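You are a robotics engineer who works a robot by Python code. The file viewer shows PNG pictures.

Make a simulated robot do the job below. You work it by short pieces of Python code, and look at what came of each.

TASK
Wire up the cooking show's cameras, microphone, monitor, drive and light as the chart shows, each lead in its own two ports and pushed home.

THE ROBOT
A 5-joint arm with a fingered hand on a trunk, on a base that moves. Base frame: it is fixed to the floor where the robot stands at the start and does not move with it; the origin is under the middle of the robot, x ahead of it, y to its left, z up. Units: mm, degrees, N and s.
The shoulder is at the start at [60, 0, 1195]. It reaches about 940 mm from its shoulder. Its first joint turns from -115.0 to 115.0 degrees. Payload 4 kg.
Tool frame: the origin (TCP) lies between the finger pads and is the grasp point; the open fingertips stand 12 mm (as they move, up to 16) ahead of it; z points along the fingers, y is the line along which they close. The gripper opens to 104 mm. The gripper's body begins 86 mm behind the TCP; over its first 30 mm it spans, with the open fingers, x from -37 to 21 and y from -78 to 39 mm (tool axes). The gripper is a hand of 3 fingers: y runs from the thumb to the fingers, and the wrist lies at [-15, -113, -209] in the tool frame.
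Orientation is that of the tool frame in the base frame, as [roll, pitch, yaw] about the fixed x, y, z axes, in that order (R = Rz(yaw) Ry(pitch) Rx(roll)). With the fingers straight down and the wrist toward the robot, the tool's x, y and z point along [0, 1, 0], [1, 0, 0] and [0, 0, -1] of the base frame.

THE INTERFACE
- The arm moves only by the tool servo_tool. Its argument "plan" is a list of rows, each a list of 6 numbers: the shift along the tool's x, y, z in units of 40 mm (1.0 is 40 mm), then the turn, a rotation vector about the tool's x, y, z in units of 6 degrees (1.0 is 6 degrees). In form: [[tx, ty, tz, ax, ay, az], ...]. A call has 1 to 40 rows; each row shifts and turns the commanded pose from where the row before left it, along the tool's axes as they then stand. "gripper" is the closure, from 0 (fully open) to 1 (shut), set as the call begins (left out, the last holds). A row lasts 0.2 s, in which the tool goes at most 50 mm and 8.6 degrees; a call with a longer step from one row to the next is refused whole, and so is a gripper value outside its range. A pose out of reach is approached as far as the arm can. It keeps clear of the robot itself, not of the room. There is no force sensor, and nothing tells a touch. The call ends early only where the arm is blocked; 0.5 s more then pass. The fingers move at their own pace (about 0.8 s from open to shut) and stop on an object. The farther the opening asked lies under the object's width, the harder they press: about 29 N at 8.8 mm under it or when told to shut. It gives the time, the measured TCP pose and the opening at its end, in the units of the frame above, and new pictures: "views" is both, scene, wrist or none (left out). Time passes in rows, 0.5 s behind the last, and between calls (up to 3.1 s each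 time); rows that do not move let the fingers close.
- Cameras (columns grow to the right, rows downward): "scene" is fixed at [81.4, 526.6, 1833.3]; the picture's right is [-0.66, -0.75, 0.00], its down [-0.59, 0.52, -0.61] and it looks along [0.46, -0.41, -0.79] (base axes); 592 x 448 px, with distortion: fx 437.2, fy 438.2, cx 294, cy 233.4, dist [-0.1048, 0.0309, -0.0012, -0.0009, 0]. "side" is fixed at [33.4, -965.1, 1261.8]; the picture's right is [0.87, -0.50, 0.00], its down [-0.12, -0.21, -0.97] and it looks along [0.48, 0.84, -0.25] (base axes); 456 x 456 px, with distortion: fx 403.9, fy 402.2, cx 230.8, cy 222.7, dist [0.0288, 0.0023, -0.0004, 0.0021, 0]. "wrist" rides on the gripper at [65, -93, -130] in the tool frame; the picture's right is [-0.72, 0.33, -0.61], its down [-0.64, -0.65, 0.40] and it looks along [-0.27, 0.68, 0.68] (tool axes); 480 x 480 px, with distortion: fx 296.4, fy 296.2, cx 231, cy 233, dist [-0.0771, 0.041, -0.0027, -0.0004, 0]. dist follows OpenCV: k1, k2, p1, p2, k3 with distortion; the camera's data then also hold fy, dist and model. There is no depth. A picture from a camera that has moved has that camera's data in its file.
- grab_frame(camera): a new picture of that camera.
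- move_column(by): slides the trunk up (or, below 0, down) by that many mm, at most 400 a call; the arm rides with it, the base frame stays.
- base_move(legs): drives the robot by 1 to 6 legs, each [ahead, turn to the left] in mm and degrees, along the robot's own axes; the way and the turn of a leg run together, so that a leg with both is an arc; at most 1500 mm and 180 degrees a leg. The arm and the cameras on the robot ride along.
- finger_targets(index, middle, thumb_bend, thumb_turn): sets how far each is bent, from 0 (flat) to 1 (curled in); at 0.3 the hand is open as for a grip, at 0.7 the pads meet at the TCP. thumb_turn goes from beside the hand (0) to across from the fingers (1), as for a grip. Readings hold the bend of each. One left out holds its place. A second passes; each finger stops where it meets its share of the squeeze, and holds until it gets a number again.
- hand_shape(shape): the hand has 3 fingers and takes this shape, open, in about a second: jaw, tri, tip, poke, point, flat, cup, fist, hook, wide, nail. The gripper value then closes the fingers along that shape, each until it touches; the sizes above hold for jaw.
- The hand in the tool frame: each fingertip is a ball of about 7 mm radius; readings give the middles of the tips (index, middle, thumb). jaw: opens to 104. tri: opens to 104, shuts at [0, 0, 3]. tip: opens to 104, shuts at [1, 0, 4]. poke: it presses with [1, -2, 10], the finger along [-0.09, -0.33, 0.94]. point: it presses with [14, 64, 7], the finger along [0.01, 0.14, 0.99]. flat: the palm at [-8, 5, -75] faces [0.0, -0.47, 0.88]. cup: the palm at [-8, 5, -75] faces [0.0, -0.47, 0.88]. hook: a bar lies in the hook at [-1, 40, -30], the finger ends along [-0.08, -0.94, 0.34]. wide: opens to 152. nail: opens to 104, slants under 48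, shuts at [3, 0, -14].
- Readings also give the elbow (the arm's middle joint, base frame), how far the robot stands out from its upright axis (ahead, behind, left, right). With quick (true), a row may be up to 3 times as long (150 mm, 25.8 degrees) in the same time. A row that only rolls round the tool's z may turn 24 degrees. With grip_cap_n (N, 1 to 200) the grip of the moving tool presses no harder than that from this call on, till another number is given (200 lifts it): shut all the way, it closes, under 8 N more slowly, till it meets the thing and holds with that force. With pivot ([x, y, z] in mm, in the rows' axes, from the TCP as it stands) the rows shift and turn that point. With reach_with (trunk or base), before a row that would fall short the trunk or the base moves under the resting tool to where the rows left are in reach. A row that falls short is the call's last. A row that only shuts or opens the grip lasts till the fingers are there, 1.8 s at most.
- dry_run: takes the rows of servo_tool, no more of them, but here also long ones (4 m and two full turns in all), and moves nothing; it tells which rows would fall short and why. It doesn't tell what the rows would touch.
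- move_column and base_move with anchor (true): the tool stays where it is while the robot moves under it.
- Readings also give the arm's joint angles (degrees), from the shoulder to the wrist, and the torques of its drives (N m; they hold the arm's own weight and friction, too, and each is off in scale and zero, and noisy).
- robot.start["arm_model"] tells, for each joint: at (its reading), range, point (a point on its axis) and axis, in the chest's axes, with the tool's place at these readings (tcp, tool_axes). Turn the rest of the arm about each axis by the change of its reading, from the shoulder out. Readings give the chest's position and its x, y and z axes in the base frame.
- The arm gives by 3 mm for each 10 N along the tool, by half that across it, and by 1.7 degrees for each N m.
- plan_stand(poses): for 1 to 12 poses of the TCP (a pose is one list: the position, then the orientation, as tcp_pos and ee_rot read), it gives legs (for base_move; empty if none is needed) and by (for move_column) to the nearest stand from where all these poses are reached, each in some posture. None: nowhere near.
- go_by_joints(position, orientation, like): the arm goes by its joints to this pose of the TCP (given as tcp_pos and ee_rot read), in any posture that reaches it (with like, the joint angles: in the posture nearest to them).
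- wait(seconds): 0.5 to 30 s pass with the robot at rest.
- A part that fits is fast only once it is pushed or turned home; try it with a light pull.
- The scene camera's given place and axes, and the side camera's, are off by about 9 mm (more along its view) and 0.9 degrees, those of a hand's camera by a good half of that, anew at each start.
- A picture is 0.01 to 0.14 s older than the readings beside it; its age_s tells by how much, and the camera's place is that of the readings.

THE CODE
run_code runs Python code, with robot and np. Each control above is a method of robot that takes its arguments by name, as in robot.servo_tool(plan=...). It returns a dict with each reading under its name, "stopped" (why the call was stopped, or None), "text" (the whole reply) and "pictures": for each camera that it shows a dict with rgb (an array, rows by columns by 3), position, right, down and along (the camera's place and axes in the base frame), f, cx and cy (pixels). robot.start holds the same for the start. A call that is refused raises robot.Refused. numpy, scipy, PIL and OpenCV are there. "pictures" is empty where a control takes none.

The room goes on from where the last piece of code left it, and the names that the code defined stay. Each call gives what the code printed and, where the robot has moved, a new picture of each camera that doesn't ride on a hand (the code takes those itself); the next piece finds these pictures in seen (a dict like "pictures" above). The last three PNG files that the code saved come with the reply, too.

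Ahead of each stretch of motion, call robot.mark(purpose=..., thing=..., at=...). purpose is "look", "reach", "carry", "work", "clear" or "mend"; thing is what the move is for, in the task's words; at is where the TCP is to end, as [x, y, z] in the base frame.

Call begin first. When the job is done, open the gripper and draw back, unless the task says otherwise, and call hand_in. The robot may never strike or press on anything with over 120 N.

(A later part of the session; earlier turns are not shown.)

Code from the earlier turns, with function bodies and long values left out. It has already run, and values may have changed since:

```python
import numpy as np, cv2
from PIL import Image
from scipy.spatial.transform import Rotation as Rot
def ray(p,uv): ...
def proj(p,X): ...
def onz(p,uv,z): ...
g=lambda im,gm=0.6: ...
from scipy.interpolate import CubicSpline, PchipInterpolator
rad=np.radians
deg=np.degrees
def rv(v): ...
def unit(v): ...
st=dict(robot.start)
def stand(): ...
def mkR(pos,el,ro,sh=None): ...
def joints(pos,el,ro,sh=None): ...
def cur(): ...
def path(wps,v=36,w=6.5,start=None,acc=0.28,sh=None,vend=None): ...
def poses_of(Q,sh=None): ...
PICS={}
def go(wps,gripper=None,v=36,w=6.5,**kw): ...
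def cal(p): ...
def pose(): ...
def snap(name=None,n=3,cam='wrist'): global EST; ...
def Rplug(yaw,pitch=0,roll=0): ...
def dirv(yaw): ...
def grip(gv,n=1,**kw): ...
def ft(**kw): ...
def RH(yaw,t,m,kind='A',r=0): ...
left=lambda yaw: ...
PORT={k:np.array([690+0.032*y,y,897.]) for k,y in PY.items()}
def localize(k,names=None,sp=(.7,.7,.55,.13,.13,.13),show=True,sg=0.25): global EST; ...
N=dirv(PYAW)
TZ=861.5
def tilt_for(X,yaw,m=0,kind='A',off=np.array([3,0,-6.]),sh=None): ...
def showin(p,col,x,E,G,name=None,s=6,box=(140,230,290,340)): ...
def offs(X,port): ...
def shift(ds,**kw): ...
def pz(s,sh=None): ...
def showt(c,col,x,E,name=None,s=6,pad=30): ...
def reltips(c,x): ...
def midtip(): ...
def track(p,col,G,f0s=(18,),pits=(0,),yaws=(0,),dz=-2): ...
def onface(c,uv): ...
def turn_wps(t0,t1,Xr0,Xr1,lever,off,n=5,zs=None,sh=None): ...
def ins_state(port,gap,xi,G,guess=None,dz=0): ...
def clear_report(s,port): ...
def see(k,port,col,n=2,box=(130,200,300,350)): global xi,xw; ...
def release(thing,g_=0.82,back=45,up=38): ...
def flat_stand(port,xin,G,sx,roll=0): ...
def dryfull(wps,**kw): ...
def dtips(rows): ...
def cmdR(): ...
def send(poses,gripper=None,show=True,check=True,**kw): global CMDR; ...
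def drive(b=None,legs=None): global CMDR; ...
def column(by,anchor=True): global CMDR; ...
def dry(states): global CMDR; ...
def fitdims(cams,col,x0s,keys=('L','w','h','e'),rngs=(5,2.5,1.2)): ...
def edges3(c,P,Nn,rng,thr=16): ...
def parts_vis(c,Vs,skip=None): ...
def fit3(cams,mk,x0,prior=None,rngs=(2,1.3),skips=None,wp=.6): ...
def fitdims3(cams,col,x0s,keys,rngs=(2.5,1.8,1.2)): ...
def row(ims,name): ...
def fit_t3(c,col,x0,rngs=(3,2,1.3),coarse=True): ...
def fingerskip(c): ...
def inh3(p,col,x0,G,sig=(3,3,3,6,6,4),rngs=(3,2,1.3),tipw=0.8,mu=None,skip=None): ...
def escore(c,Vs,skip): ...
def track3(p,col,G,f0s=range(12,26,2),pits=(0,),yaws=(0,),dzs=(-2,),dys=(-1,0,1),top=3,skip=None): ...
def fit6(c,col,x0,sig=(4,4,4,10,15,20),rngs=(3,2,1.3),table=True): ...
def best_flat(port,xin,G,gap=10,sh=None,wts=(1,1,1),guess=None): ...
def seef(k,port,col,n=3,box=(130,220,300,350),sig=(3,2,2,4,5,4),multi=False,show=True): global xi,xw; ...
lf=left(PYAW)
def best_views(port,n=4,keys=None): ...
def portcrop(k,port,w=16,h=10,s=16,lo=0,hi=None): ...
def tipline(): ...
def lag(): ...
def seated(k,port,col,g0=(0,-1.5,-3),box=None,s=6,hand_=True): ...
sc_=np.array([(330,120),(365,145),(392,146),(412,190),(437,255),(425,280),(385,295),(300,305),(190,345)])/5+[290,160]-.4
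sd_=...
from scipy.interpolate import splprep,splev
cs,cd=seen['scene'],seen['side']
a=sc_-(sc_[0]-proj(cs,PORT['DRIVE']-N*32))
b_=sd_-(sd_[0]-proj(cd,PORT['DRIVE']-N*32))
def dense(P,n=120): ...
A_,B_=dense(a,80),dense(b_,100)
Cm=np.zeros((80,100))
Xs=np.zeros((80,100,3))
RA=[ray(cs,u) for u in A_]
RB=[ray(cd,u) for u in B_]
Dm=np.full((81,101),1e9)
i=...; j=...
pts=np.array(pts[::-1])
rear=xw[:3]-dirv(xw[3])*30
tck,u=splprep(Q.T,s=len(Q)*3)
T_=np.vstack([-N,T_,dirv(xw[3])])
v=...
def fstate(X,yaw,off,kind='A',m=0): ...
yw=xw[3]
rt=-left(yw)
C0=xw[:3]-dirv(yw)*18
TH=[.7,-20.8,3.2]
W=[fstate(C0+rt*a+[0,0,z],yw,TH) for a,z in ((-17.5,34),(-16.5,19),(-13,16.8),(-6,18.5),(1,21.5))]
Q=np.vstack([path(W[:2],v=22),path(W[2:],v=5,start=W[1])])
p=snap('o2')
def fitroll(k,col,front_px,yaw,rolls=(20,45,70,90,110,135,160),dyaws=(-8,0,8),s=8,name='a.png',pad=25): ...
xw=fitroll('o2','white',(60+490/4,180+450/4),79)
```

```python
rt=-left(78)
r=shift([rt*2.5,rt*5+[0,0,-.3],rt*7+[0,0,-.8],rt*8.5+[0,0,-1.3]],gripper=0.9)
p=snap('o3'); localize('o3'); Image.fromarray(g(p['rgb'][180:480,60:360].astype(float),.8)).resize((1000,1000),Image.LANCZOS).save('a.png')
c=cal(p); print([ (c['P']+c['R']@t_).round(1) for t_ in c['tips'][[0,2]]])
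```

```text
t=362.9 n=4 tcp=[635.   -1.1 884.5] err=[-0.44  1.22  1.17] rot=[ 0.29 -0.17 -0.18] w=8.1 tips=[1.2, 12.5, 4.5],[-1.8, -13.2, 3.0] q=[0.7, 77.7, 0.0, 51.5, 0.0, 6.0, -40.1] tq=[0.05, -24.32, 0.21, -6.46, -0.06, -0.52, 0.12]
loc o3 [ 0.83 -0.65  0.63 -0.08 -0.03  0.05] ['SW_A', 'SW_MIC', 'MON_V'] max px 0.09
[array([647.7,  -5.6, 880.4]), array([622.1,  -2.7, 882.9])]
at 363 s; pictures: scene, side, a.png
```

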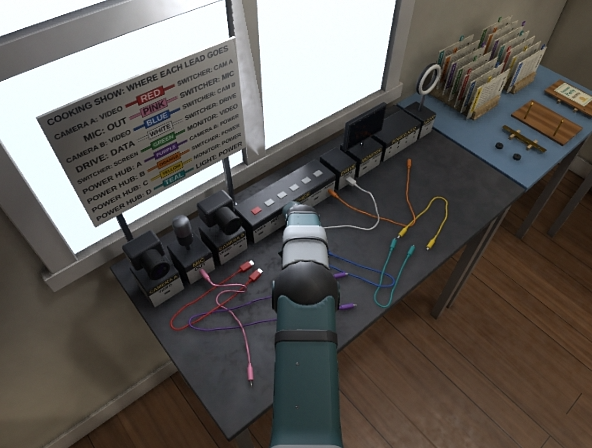

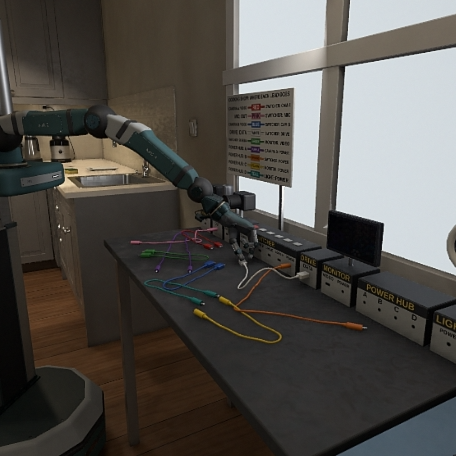

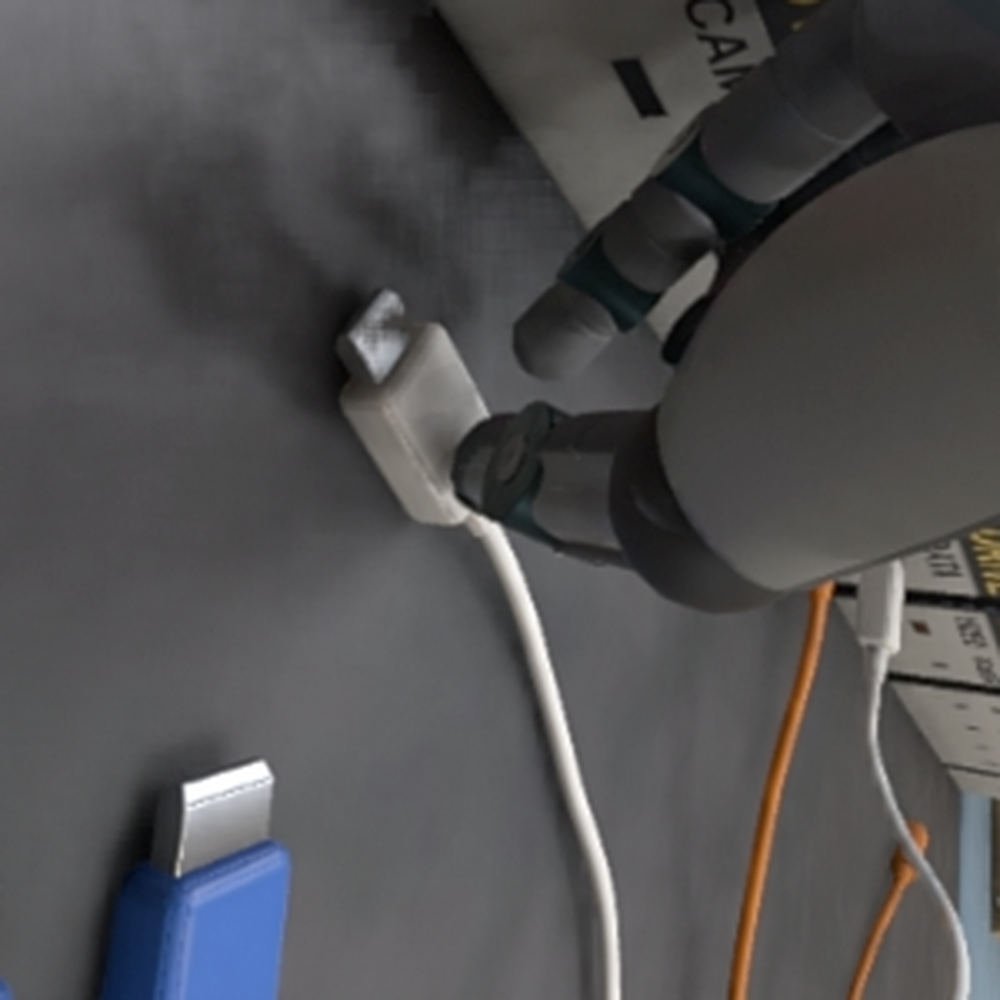

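```python
xw=fitroll('o3','white',(60+392*.3,180+362*.3),79,rolls=(135,150,165,180))
row([cv2.resize(g(seen['scene']['rgb'][160:300,290:470].astype(float),.7),None,fx=5,fy=5,interpolation=cv2.INTER_CUBIC),cv2.resize(g(seen['side']['rgb'][230:330,215:345].astype(float),.7),None,fx=7,fy=7,interpolation=cv2.INTER_CUBIC)],'b.png')
```

```text
41 [631.68  15.31 866.52  72.39  -1.27 181.25] [0.07]
41 [631.66  15.35 866.55  72.42  -1.24 181.29] [0.08]
41 [631.68  15.32 866.52  72.39  -1.27 181.24] [0.07]
tips [[-15.08 -21.61  13.84]
 [-20.11   3.69  16.42]]
at 363 s; pictures: a.png, b.png
```

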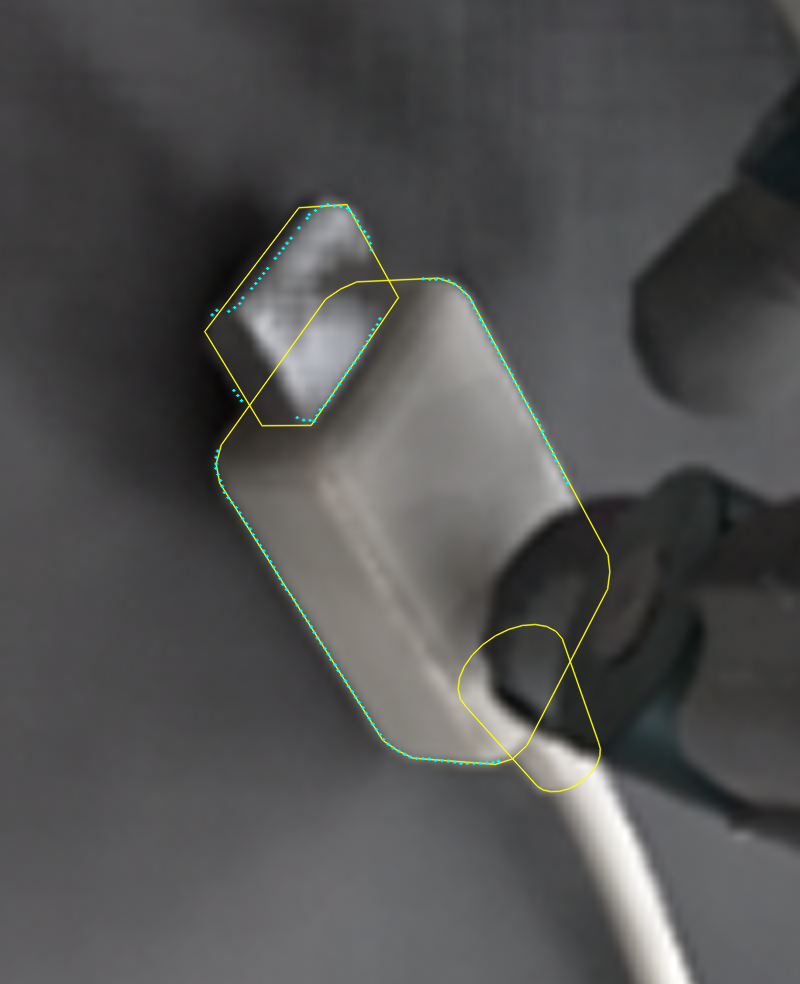

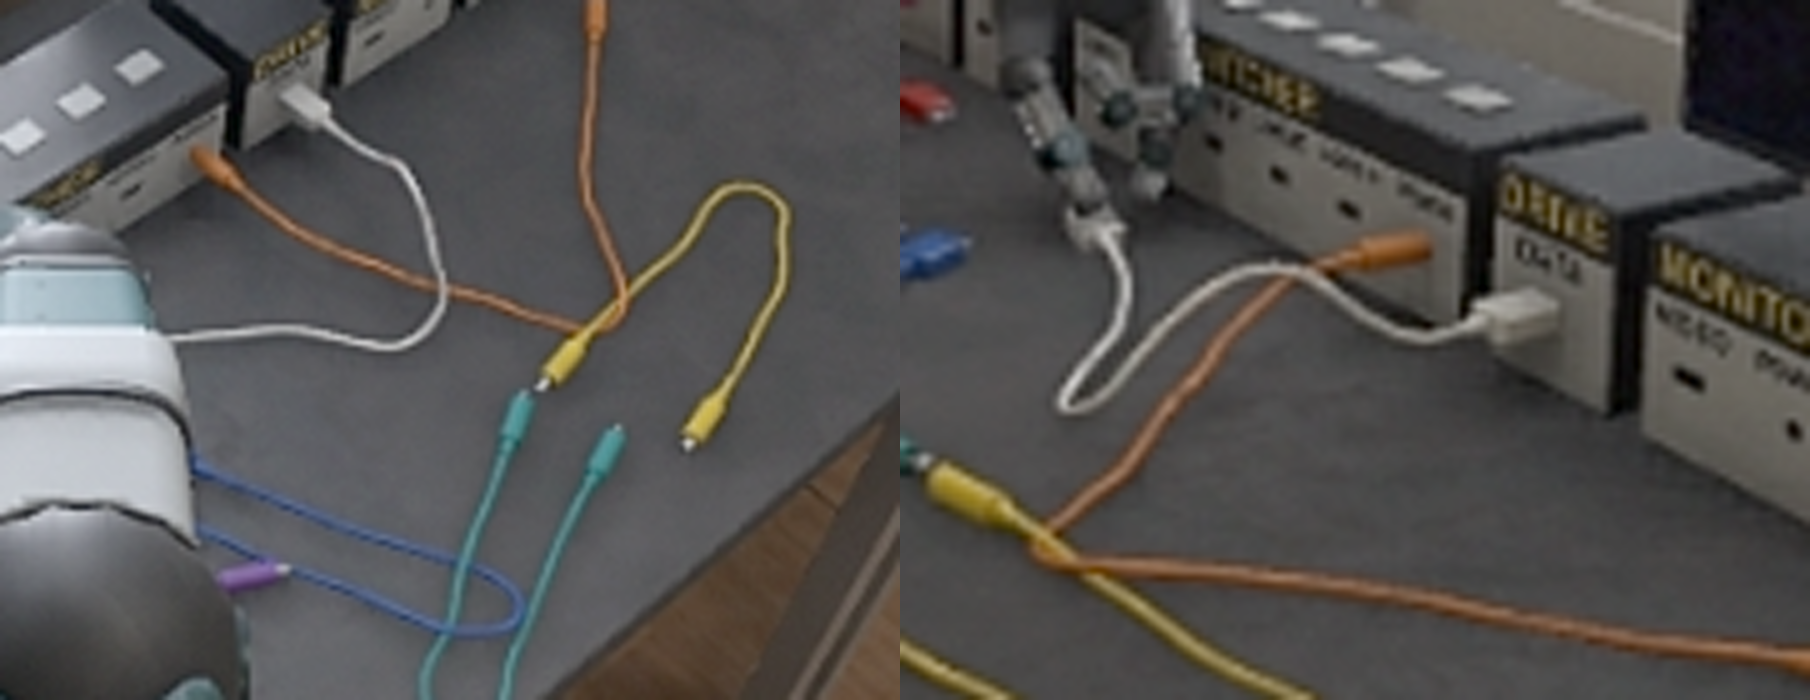

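```python
xw[2]=TZ+5.85; xw[4:]=0
OFF=np.array([0,-.5,3.5]); X=xw[:3]-dirv(xw[3])*18; X[2]=TZ+7.8
t0,s_=tilt_for(X,xw[3],0,'A',off=OFF); print(t0,s_,cur())
R=mkR(s_[:3],s_[3],s_[4]); print(offs(s_[:3]+R@[5,49,-33],'SW_B'),offs(s_[:3]+R@[0,39,-86],'SW_B'))
e_=cal(PICS['o3'])['P']-pose()[0]; print('pose est - reading',e_)
robot.mark(purpose='reach',thing='white lead, second plug',at=[float(v) for v in s_[:3]])
s0=cur(); zt=R[:,2]
Q=np.vstack([path([s0+np.r_[-4,0,3,0,0],s_+np.r_[-zt*16,0,0]],v=4),path([s_],v=6,start=s_+np.r_[-zt*16,0,0])]); print(len(Q))
send(poses_of(Q),gripper=0.71)
p=snap('o4',2); localize('o4'); c=cal(p); x,E,res,sd=fit_t3(c,'white',xw[[0,1,3]]); print(x,res,reltips(c,x)); showt(c,'white',x,E,'a.png',s=6,pad=45)
```

```text
-20.56901546466011 [627.08  -0.82 872.58  48.4  -31.96] [635.59  -2.29 884.85  45.12 -40.22]
[-12.56  -8.27   8.75] [-18.29   7.9   60.13]
pose est - reading [0. 0. 0.]
14
t=366.2 n=14 tcp=[627.3  -0.9 871.9] err=[ 0.22 -0.08 -0.68] rot=[-0.03  0.01  0.21] w=31.2 tips=[0.3, 20.6, 4.3],[0.7, -22.2, 3.5] q=[1.4, 79.5, 0.0, 48.4, 0.0, 10.5, -32.2] tq=[-0.5, -23.3, 0.08, -5.75, 0.0, -0.32, 0.15]
loc o4 [ 0.2  -0.08  1.    0.   -0.05 -0.02] ['SW_MIC', 'SW_B'] max px 0.15
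[634.75  13.13 867.35  63.16   0.     0.  ] [0.17] [[-13.41 -20.62   1.15]
 [-19.79  21.71   1.75]]
at 366 s; pictures: scene, side, a.png
```

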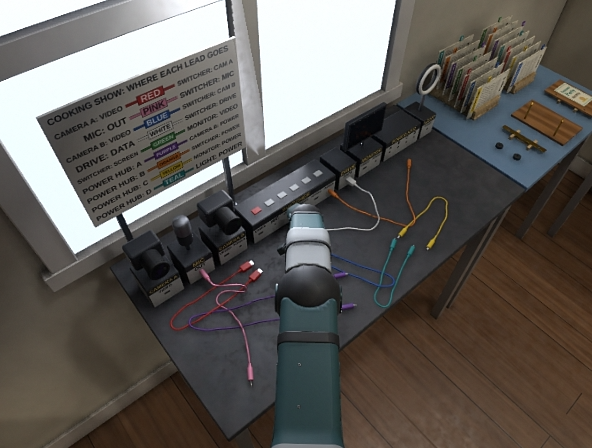

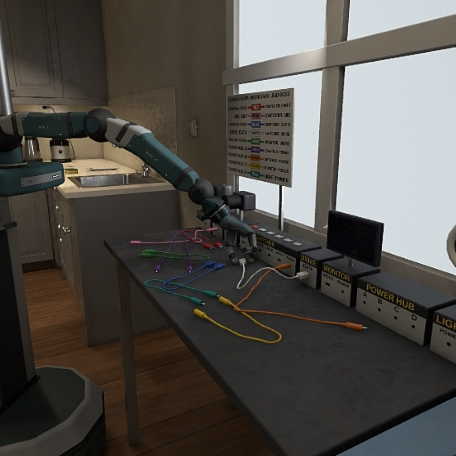

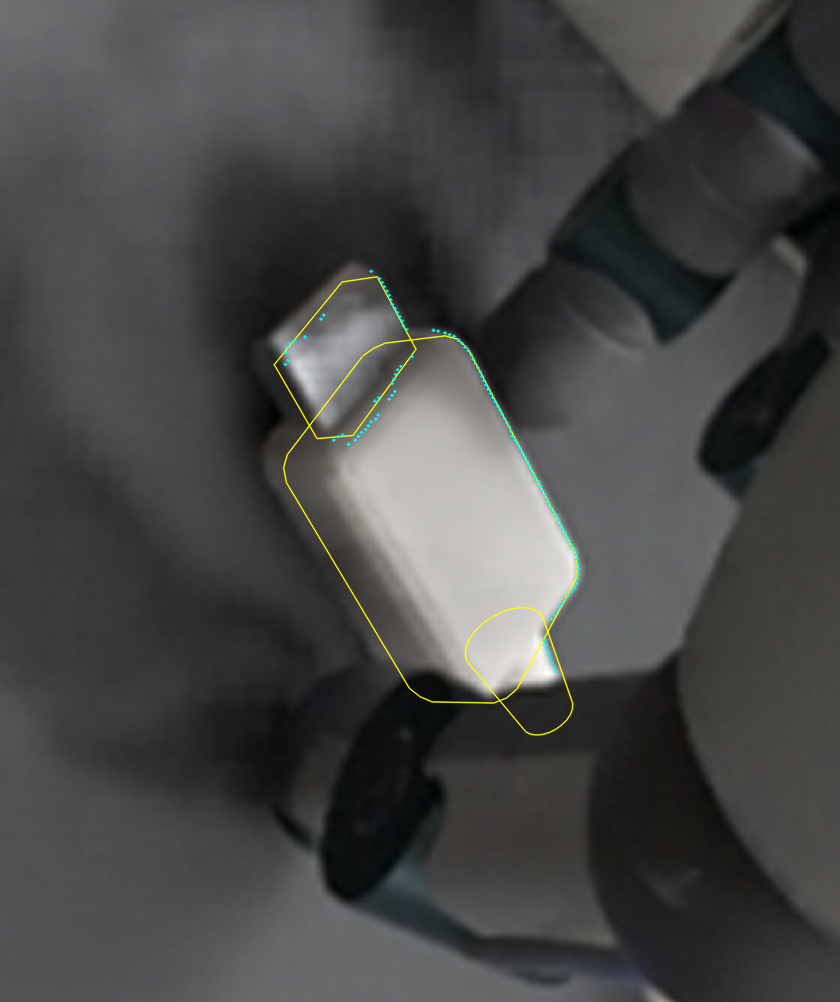

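```python
robot.mark(purpose='carry',thing='white lead to SWITCHER: DRIVE',at=[float(v) for v in PORT['SW_DRIVE']-N*20])
grip(1.0,grip_cap_n=5)
off=midtip(); P,R=pose(); X0=P+R@off; print(X0)
Xr0=X0-dirv(72.4)*12; Xr1=np.r_[PORT['SW_DRIVE'][:2]-N[:2]*82,Xr0[2]]
W,y=turn_wps(t0,50,Xr0,Xr1,12,off,n=6); print(y,W[-1],joints(W[-1][:3],W[-1][3],W[-1][4]))
go(W,w=7)
G=RH(0,50,0).T
p=snap('o5',2); localize('o5'); xi,xw,E,q=track3(p,'white',G,f0s=range(12,24,2),pits=(-4,4,12),yaws=(-4,4,12),dzs=(-2,1)); showin(p,'white',xi,E,G,'a.png',box=(130,210,300,350)); print(tipline())
```

```text
t=367.3 tcp=[627.9, -0.4, 873.2] w=12.8 tips=[[-0.1, 13.7, 5.1], [-9.1, -3.4, -46.8], [0.4, -17.4, 2.9]] bend=[0.63, 0.93, 0.64, 1.0] tq=[0.14, -21.6, 0.22, -5.43, -0.02, 0.15, 0.12]
[625.77  -1.07 869.4 ]
-3.975992629926826 [617.05 -42.6  871.85  30.89  63.21] [  7.39  81.89  59.22 -20.21  63.21 640.26]
t=371.8 n=19 tcp=[616.2 -41.9 870.4] err=[-0.85  0.7  -1.45] rot=[-0.01 -0.1  -0.02] w=14.6 tips=[0.8, 11.8, 4.2],[0.6, -16.5, 2.9] q=[7.4, 81.8, 0.0, 59.7, 0.0, -20.6, 63.3] tq=[-0.25, -22.61, 0.11, -5.45, -0.01, -0.42, -0.04]
loc o5 [ 0.32 -1.26  0.36  0.05 -0.02 -0.02] ['SW_B', 'SW_DRIVE', 'SW_SCREEN', 'MON_V', 'MON_P'] max px 0.06
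in hand [21.88  3.13  1.77  0.71 10.52 -0.46] sd [0.17 0.2  0.29 0.46 0.69 1.3 ] [0.11] 203 51 tips [-18.73 -14.7   -0.56 -19.36  13.6    0.48] 
world [638.55 -41.36 872.63  -3.35  10.57  -0.43]
(np.float64(-0.32509275787944997), np.float64(1.407333696857561), np.float64(28.330548882787284))
at 372 s; pictures: scene, side, a.png
```

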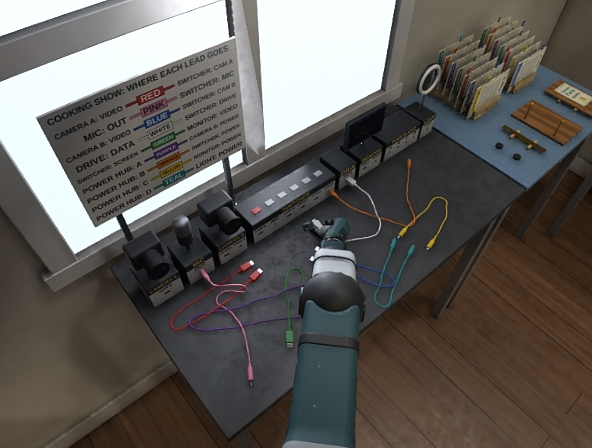

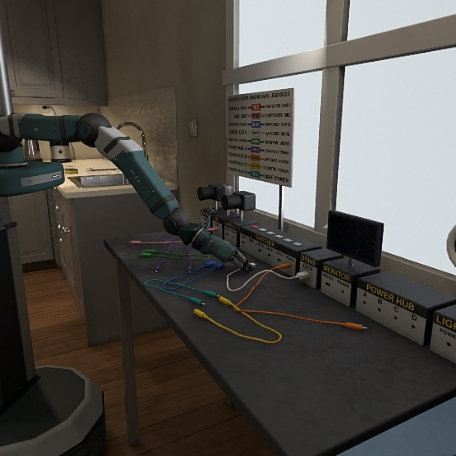

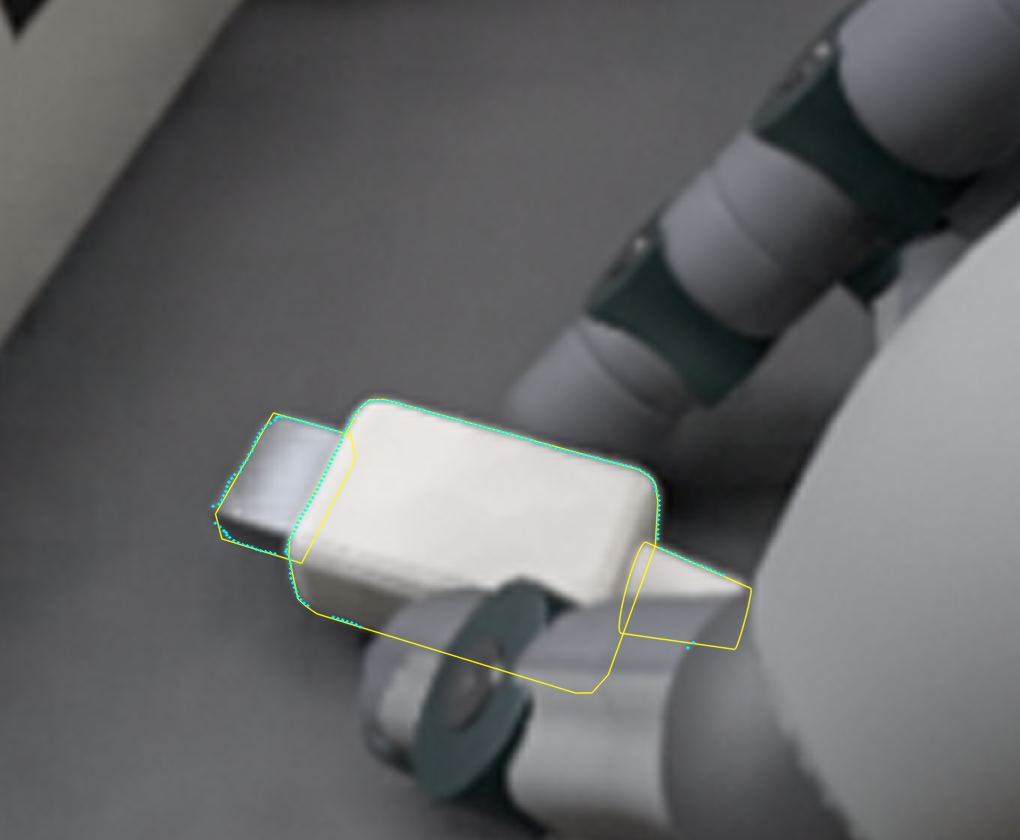

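```python
shift([[0,0,-1.5],[0,0,-2.8]])
p=snap('o6',2); localize('o6',show=False); xi,xw,E,q=track3(p,'white',G,f0s=(17,19,21),pits=(0,4,8),yaws=(-3,1,5),dzs=(-2,0)); showin(p,'white',xi,E,G,'a.png',box=(130,210,300,350))
print(best_flat('SW_DRIVE',xi,G,gap=14), flat_stand('SW_DRIVE',xi,G,stand()[0]),stand())
```

```text
t=372.7 n=2 tcp=[615.6 -42.  870.6] err=[-0.91  0.93  2.56] rot=[0.04 0.05 0.03] w=12.2 tips=[0.4, 12.8, 4.3],[1.2, -16.3, 2.8] q=[7.4, 81.8, 0.0, 59.7, 0.0, -20.6, 63.3] tq=[-0.61, -19.87, 0.07, -4.42, -0.02, 0.01, -0.09]
in hand [22.16  2.73  1.09  0.9   8.75 -0.68] sd [0.18 0.21 0.3  0.46 0.68 1.3 ] [0.13] 198 50 tips [-19.17 -15.23  -0.82 -19.11  13.86   1.11] 
world [638.73 -41.27 871.98  -3.15   8.79  -0.63]
(array([654.23, -45.15, 894.41,  37.39,  58.51]), array([ 1.42, -1.43,  2.66])) (np.float64(640.2274833585637), np.float64(729.7864014021324), np.float64(1043.6136059204343)) [  63.1   526.44 1236.74  -41.12]
at 373 s; pictures: scene, side, a.png
```

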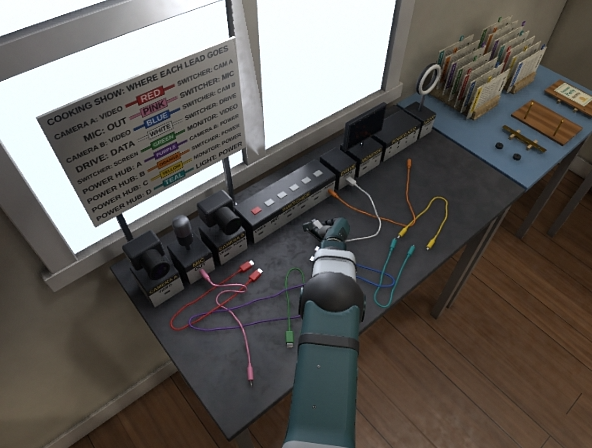

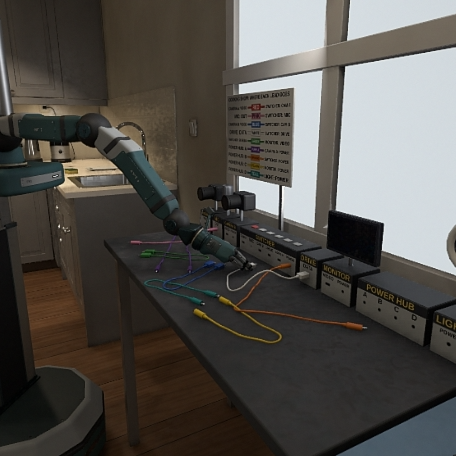

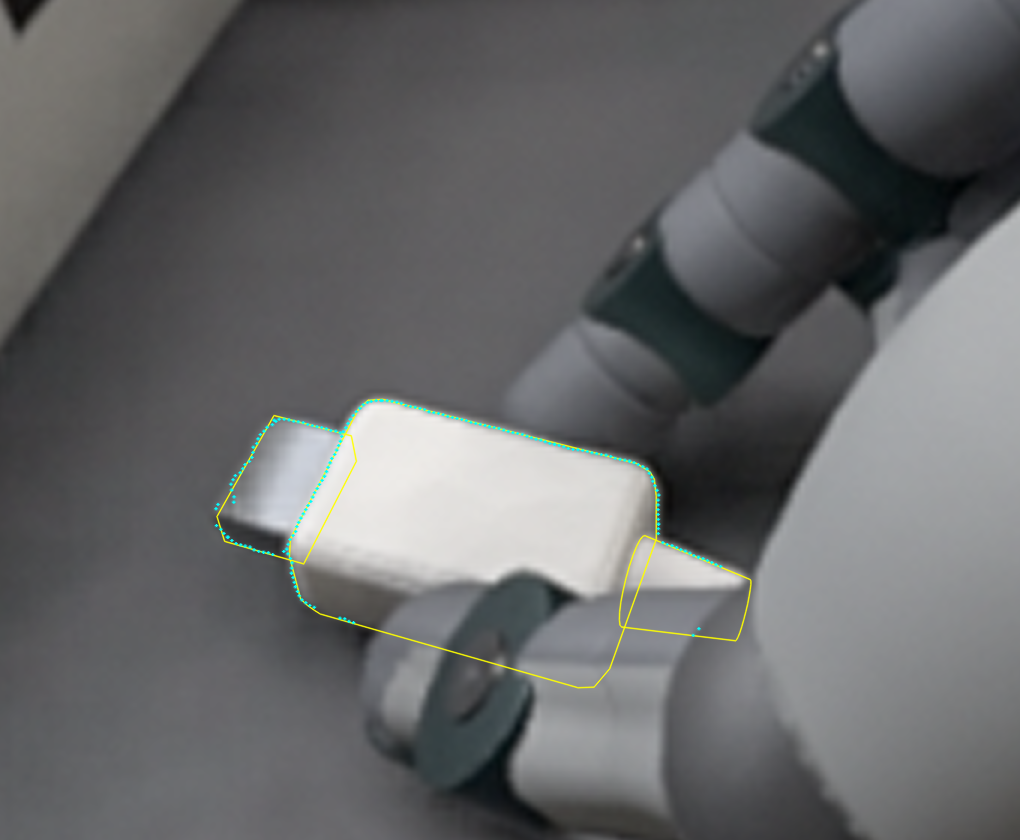

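```python
s1,e=best_flat('SW_DRIVE',xi,G,gap=15,wts=(1,1,1.5)); print(s1,e); clear_report(s1,'SW_DRIVE')
s0=cur(); L_=lag(); print(L_)
go([s0+np.r_[1,0,8,0,0],(s0+s1)/2+np.r_[0,0,8,0,0],s1-np.r_[L_[0]*N+L_[1]*lf+[0,0,L_[2]],0,0]],gripper=1.0,grip_cap_n=200,v=14)
p,c,im=seef('o7','SW_DRIVE','white',multi=True,box=(110,210,290,350)); print(tipline(),lag())
print(best_flat('SW_DRIVE',xi,G,gap=9))
```

```text
[653.17 -44.69 894.    37.49  59.85] [ 2.21 -2.14  1.81]
cam [-78.  79. 146.]; thumbIP [-47.  34.  19.]; idxPIP [-55. -47.  26.]; midPIP [-60. -31.  10.]; thenar [-70.  28.  57.]; 
[ 0.06 -0.39 -3.68]
t=374.6 n=7 tcp=[652.9 -44.4 893.4] err=[-0.22 -0.1  -4.28] rot=[0.09 0.02 0.03] w=11.3 tips=[-0.5, 12.0, 4.7],[-0.8, -15.4, 3.1] q=[5.5, 82.7, 0.0, 47.6, 0.0, -2.8, 59.9] tq=[-0.24, -26.24, 0.19, -7.39, 0.01, -0.86, 0.09]
in hand [21.24  4.08  0.28  5.86  9.52 -1.69] sd [0.16 0.21 0.32 0.52 0.77 1.57] [0.13] 159 52 tips [-19.85 -14.15  -0.82 -18.35  13.23   0.55] 
world [675.07 -40.21 891.65   5.26   3.17   1.8 ]
front [-15.3    1.62  -1.32] tip [-7.37  2.55 -0.87] ports ['SW_B', 'SW_DRIVE', 'SW_SCREEN', 'MON_V']
(np.float64(3.8289568595706993), np.float64(4.817230988580173), np.float64(27.448315066684877)) [-0.75 -0.08  0.92]
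(array([660.16, -46.66, 894.28,  38.44,  61.31]), array([ 3.36, -3.36,  6.05]))
at 375 s; pictures: scene, side, a.png
```

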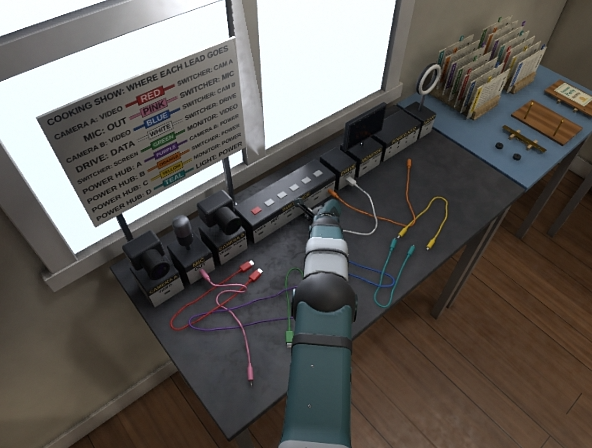

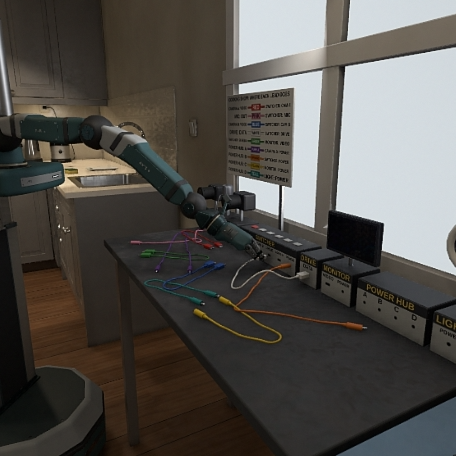

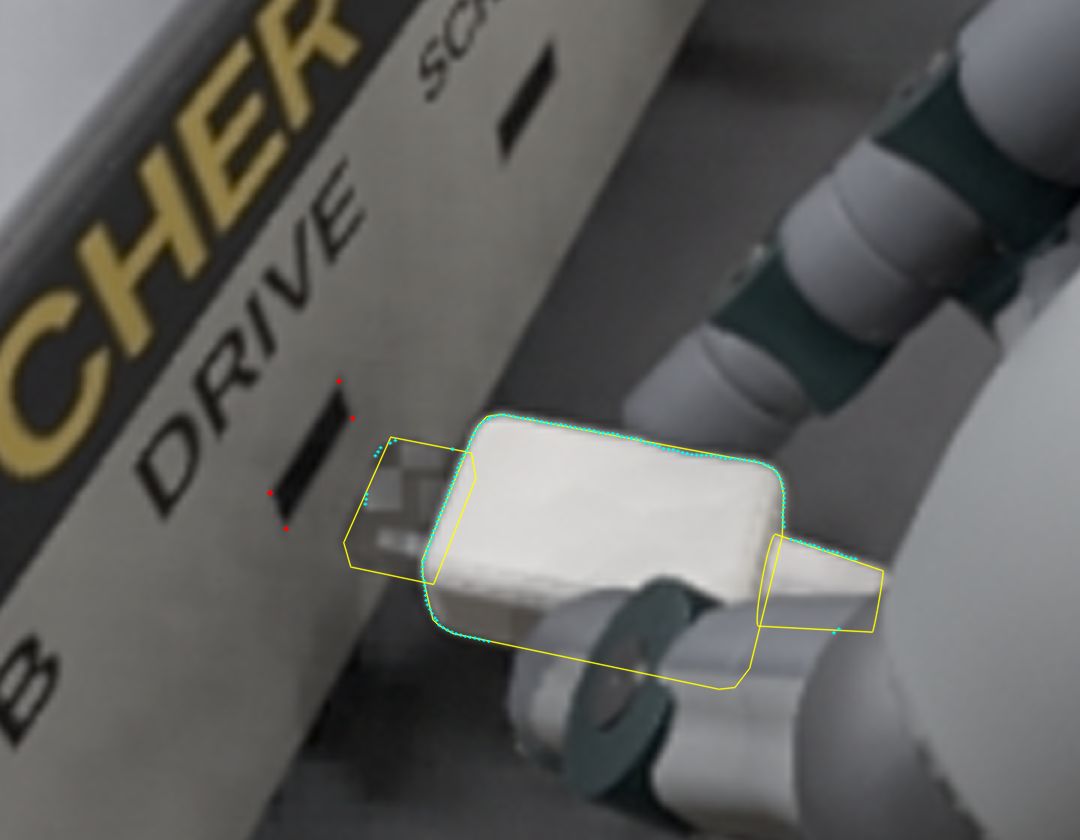

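```python
for k in ('m20','m22','m23','m24','o1','o2','o3','o4','o5','o6','o7'): print(k,PICS[k]['st']['bend'],PICS[k]['st']['fingertips'][2],PICS[k]['st']['shape'])
def predict(xi,dT,T=None):
    """in-hand pose after the thumb tip moves by dT (tool axes); the plug follows the line between the tips"""
    T=np.array(st['fingertips']) if T is None else T; u0=T[2]-T[0]; u1=u0+dT; ax=np.cross(unit(u0),unit(u1)); M=rv(ax/np.linalg.norm(ax)*np.arcsin(np.linalg.norm(ax)))
    m0=(T[0]+T[2])/2; P=m0+np.array(dT)/2+M@(G@xi[:3]-m0); e=Rot.from_matrix(G.T@M@G@Rplug(*xi[3:6])).as_euler('ZYX',degrees=True); return np.r_[G.T@P,e[0],-e[1],e[2]]
for d in (2,4,6,8):
    x2=predict(xi,np.array([d,0,d*.15])); print(d,x2,best_flat('SW_DRIVE',x2,G,gap=9))
```

```text
m20 [0.64, 1.0, 0.66, 1.0] [-3.1, -13.6, 2.2] fingers
m22 [0.64, 1.0, 0.66, 1.0] [-2.3, -14.3, 3.1] fingers
m23 [0.64, 1.0, 0.66, 1.0] [-1.0, -14.6, 2.7] fingers
m24 [0.65, 1.0, 0.66, 1.0] [2.7, -15.2, 4.0] fingers
o1 [0.57, 0.93, 0.57, 1.0] [0.7, -25.1, 2.9] tip
o2 [0.59, 0.93, 0.6, 1.0] [-0.1, -21.1, 3.0] tip
o3 [0.65, 0.93, 0.67, 1.0] [-1.8, -13.2, 3.0] tip
o4 [0.58, 0.93, 0.57, 1.0] [0.7, -22.2, 3.5] tip
o5 [0.65, 0.99, 0.63, 1.0] [0.6, -16.5, 2.9] tip
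o6 [0.65, 0.99, 0.64, 1.0] [1.2, -16.3, 2.8] tip
o7 [0.65, 1.0, 0.64, 1.0] [-0.8, -15.4, 3.1] tip
2 [22.11  2.89  0.96  2.24  9.48  1.15] (array([659.34, -45.94, 894.32,  36.42,  57.91]), array([ 2.43, -2.42,  4.68]))
4 [22.91  1.7   1.58 -1.35  9.27  3.96] (array([658.53, -45.24, 894.35,  34.53,  54.62]), array([ 1.53, -1.53,  3.15]))
6 [23.65  0.54  2.14 -4.86  8.89  6.69] (array([657.74, -44.58, 894.37,  32.8 ,  51.45]), array([ 0.68, -0.68,  1.49]))
8 [24.33 -0.58  2.66 -8.24  8.37  9.32] (array([656.97, -43.96, 894.38,  31.23,  48.43]), array([-0.11,  0.11, -0.25]))
at 375 s; pictures: none, as the robot has not moved
```

```python
T_old=np.array(st['fingertips']); ft(thumb_turn=0.89); T_new=np.array(st['fingertips'])
xi=predict(xi,(T_new[2]-T_old[2])-(T_new[0]-T_old[0]),T_old); xi[:3]+=G.T@(T_new[0]-T_old[0]); print(xi)
p,c,im=seef('o8','SW_DRIVE','white',multi=True,box=(110,210,290,350)); print(tipline(),lag())
print(best_flat('SW_DRIVE',xi,G,gap=9))
```

```text
t=375.5 w=14.2 tips=[[2.1, 8.5, 2.3], [-8.3, -2.8, -58.7], [20.7, -14.1, 0.7]] bend=[0.69, 1.0, 0.66, 0.91] shape=fingers
[ 26.13  -4.4    8.92 -23.21   2.43  28.48]
in hand [ 26.02 -11.02   0.9  -33.65  13.15  -6.6 ] sd [0.37 0.56 0.63 0.44 1.59 1.57] [0.34] 105 35 tips [-20.1  -10.97   2.66 -20.12  11.82  21.1 ] 
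world [679.93 -55.24 891.2  -33.64   6.03  -7.93]
front [-10.07 -13.29  -1.77] tip [ -3.33 -17.52  -0.93] ports ['SW_B', 'SW_SCREEN', 'MON_V']
(np.float64(-28.531185757449478), np.float64(30.845026348532322), np.float64(29.313478128669733)) [-0.49 -0.87  0.19]
(array([656.57, -35.24, 906.26,  51.57,  40.19]), array([-14.43,  14.09, -15.92]))
at 376 s; pictures: scene, side, a.png
```

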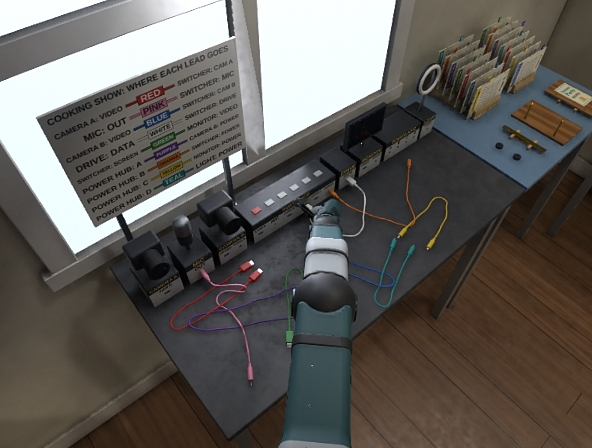

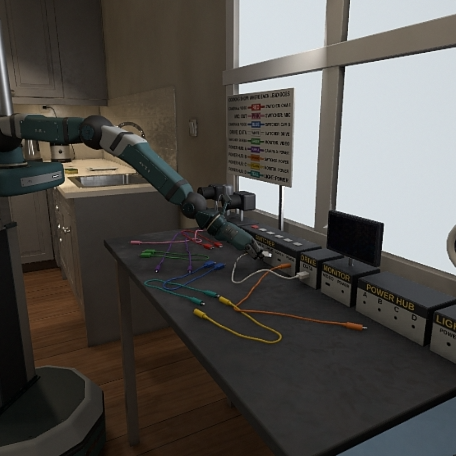

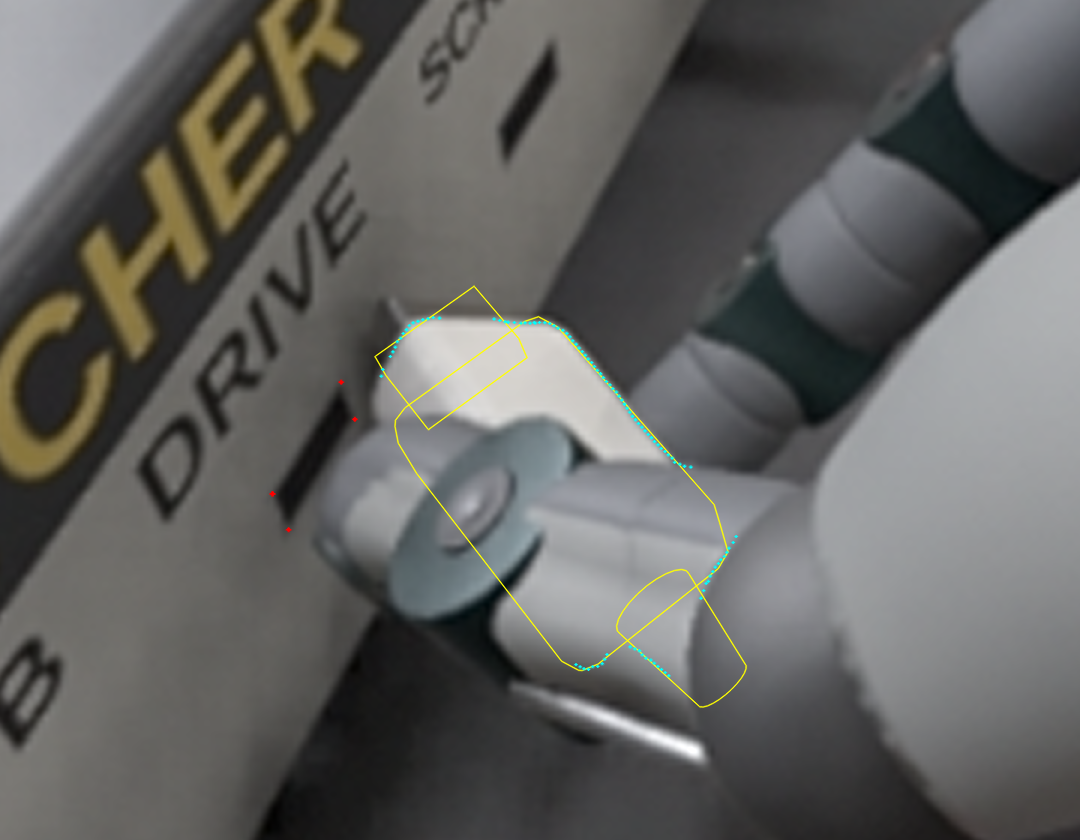

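```python
robot.mark(purpose='mend',thing='white lead: square the plug in the pinch',at=[float(v) for v in cur()[:3]])
ft(thumb_turn=0.98); T_new=np.array(st['fingertips'])
x7=np.array([21.24,4.08,0.28,5.86,9.52,-1.69])
xi=predict(x7,(T_new[2]-T_old[2])-(T_new[0]-T_old[0]),T_old); xi[:3]+=G.T@(T_new[0]-T_old[0]); print(xi)
p,c,im=seef('o9','SW_DRIVE','white',multi=True,box=(110,210,290,350)); print(tipline(),lag())
print(best_flat('SW_DRIVE',xi,G,gap=9))
```

```text
t=376.4 w=13.5 tips=[[3.0, 11.6, 3.8], [-8.3, -2.8, -58.7], [14.5, -13.9, 2.1]] bend=[0.67, 1.0, 0.65, 0.94] shape=fingers
[ 26.44  -2.62   7.37 -12.68   6.9   17.62]
in hand [ 25.8   -5.69   5.85 -23.42   9.08  24.82] sd [0.26 0.29 0.36 0.44 0.79 0.73] [0.08] 128 49 tips [-17.61 -13.85   2.82 -20.54  13.99   1.51] 
world [680.35 -50.27 896.3  -23.63   1.83  24.79]
front [-9.77 -8.3   3.33] tip [ -2.37 -11.32   3.59] ports ['SW_B', 'SW_SCREEN', 'MON_V']
(np.float64(-14.985430661062937), np.float64(21.74845764882759), np.float64(28.02481043646859)) [-1.25 -0.12  0.58]
(array([654.47, -43.18, 894.91,  26.61,  30.33]), array([-2.05,  2.02, -5.54]))
at 377 s; pictures: scene, side, a.png
```

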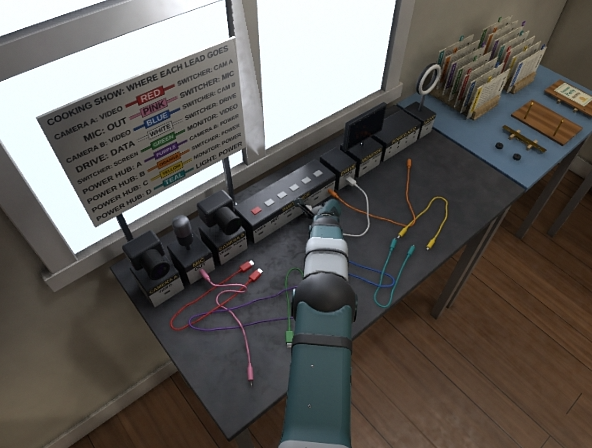

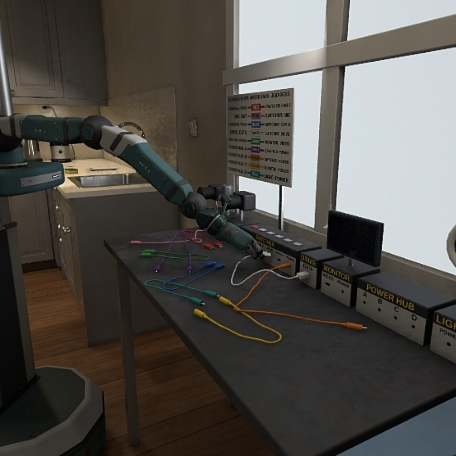

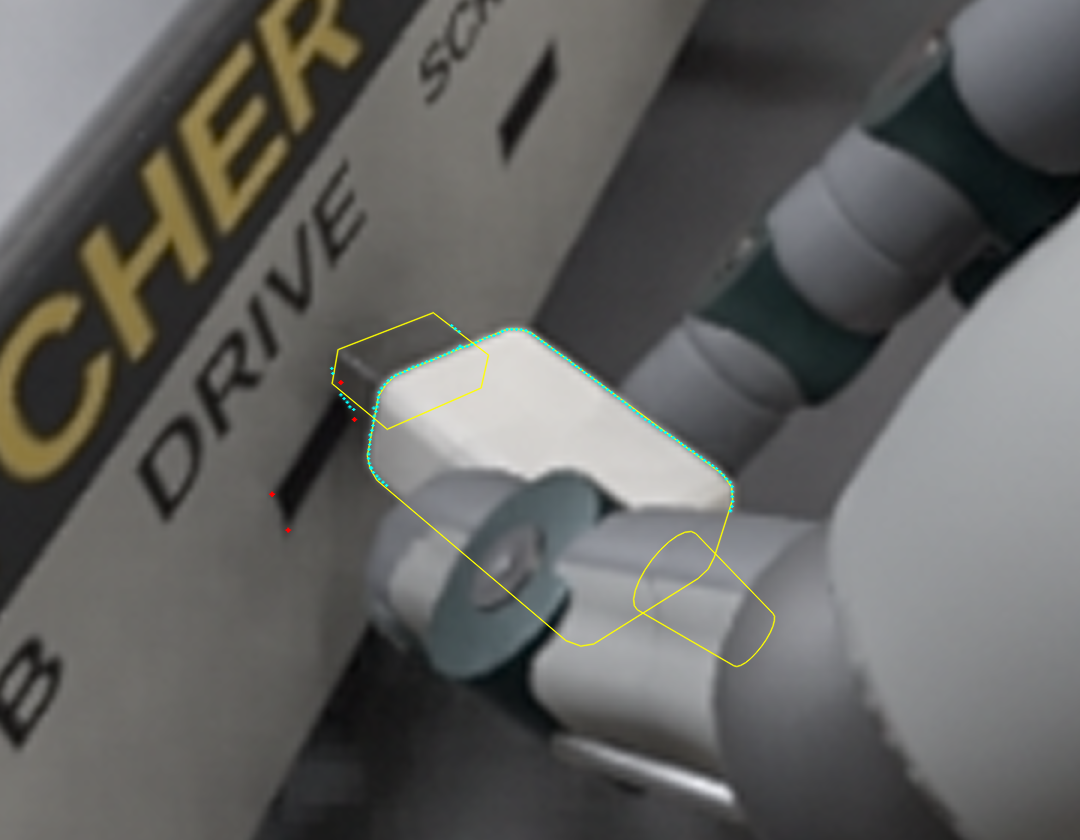

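```python
shift([-N*4,-N*8])
T9=PICS['o9']['tips']; x9=xi.copy()
ft(thumb_turn=0.99); T_new=np.array(st['fingertips'])
xi=predict(x9,1.35*((T_new[2]-T9[2])-(T_new[0]-T9[0])),T9); xi[:3]+=G.T@(T_new[0]-T9[0]); print(xi)
p,c,im=seef('o10','SW_DRIVE','white',multi=True,box=(110,210,290,350)); print(tipline(),lag())
print(best_flat('SW_DRIVE',xi,G,gap=9))
```

```text
t=377.4 n=2 tcp=[644.7 -44.9 894.7] err=[-1.39 -0.83  0.92] rot=[-0.15  0.18  0.01] w=13.5 tips=[3.0, 11.6, 3.8],[15.1, -13.8, 2.5] q=[6.0, 81.3, 0.0, 50.7, 0.0, -4.5, 59.6] tq=[0.08, -25.84, 0.1, -7.29, -0.01, -0.96, 0.04]
t=378.3 w=13.0 tips=[[1.3, 14.2, 4.4], [-8.3, -2.8, -58.7], [9.5, -13.7, 1.4]] bend=[0.65, 1.0, 0.64, 0.97] shape=fingers
[ 23.82  -3.68   4.22 -13.61  12.88  19.42]
in hand [ 24.15  -2.24   4.67 -10.76  11.23  16.94] sd [0.2  0.25 0.33 0.46 0.7  0.8 ] [0.1] 156 53 tips [-18.29 -15.67   1.64 -18.94  13.55   1.62] 
world [670.49 -47.13 895.79 -11.46   4.11  18.26]
front [-19.71  -5.42   2.82] tip [-11.85  -6.81   3.4 ] ports ['SW_B', 'SW_DRIVE', 'SW_SCREEN', 'MON_V', 'MON_P']
(np.float64(-7.3250012059822165), np.float64(18.070073272060153), np.float64(29.23439754809391)) [-1.2   0.54 -0.2 ]
(array([656.75, -44.52, 893.35,  28.42,  41.13]), array([ 0.67, -0.67,  1.72]))
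at 378 s; pictures: scene, side, a.png
```

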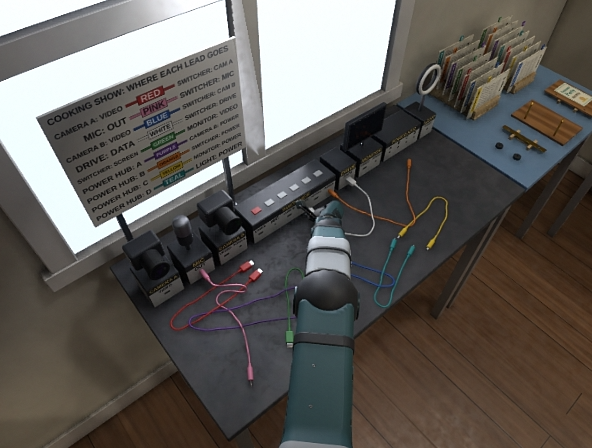

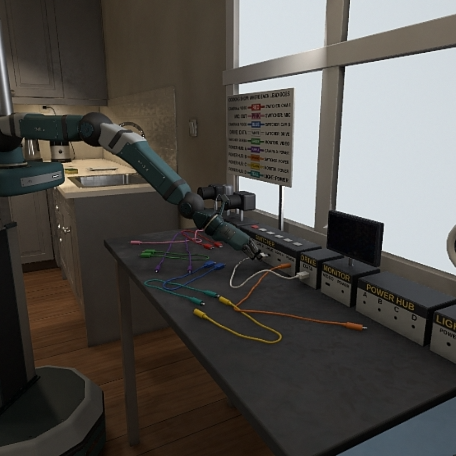

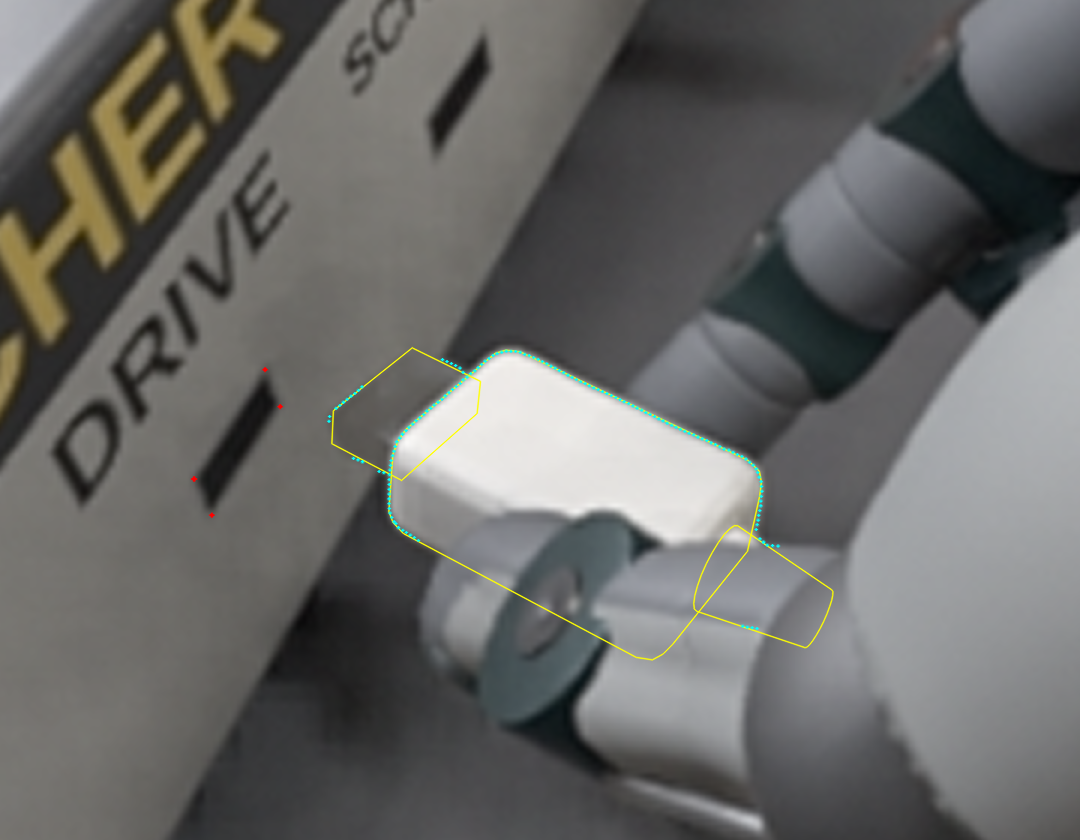

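```python
s1,e=best_flat('SW_DRIVE',xi,G,gap=10.5,wts=(1,1,1.5)); print(s1,e); clear_report(s1,'SW_DRIVE')
robot.mark(purpose='carry',thing='white lead to SWITCHER: DRIVE',at=[float(v) for v in s1[:3]])
go([s1],v=10,w=5)
p,c,im=seef('o11','SW_DRIVE','white',box=(110,210,290,350)); print(tipline(),lag())
print(best_flat('SW_DRIVE',xi,G,gap=9))
```

```text
[655.23 -44.24 893.08  28.46  41.87] [ 1.15 -1.11  1.29]
cam [-84. 111. 119.]; thumbIP [-51.  36.   7.]; idxPIP [-44. -39.  39.]; midPIP [-52. -30.  19.]; thenar [-71.  38.  48.]; 
t=380.1 n=8 tcp=[655.7 -44.2 891.8] err=[ 0.47  0.04 -1.28] rot=[ 0.22  0.23 -0.06] w=13.0 tips=[1.3, 14.2, 4.4],[9.5, -13.7, 1.4] q=[5.2, 83.0, 0.0, 51.2, 0.0, -15.4, 41.9] tq=[-0.42, -25.4, 0.25, -7.01, -0.02, -1.06, 0.07]
in hand [ 23.79  -2.16   5.58 -11.5   12.24  18.82] [0.09] 144 tips [-17.98 -16.05   1.58 -18.83  13.16   0.69] 
world [679.73 -41.81 893.33  -0.65   2.07   3.1 ]
front [-10.61   0.13   0.36] tip [-2.62  0.24  0.65] ports ['SW_B', 'SW_SCREEN', 'MON_V']
(np.float64(2.5089305206461283), np.float64(1.304402269745202), np.float64(29.23439754809392)) [-1.15  0.88 -0.43]
(array([656.99, -45.29, 892.88,  27.97,  39.15]), array([ 0.89, -0.88,  2.3 ]))
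at 380 s; pictures: scene, side, a.png
```

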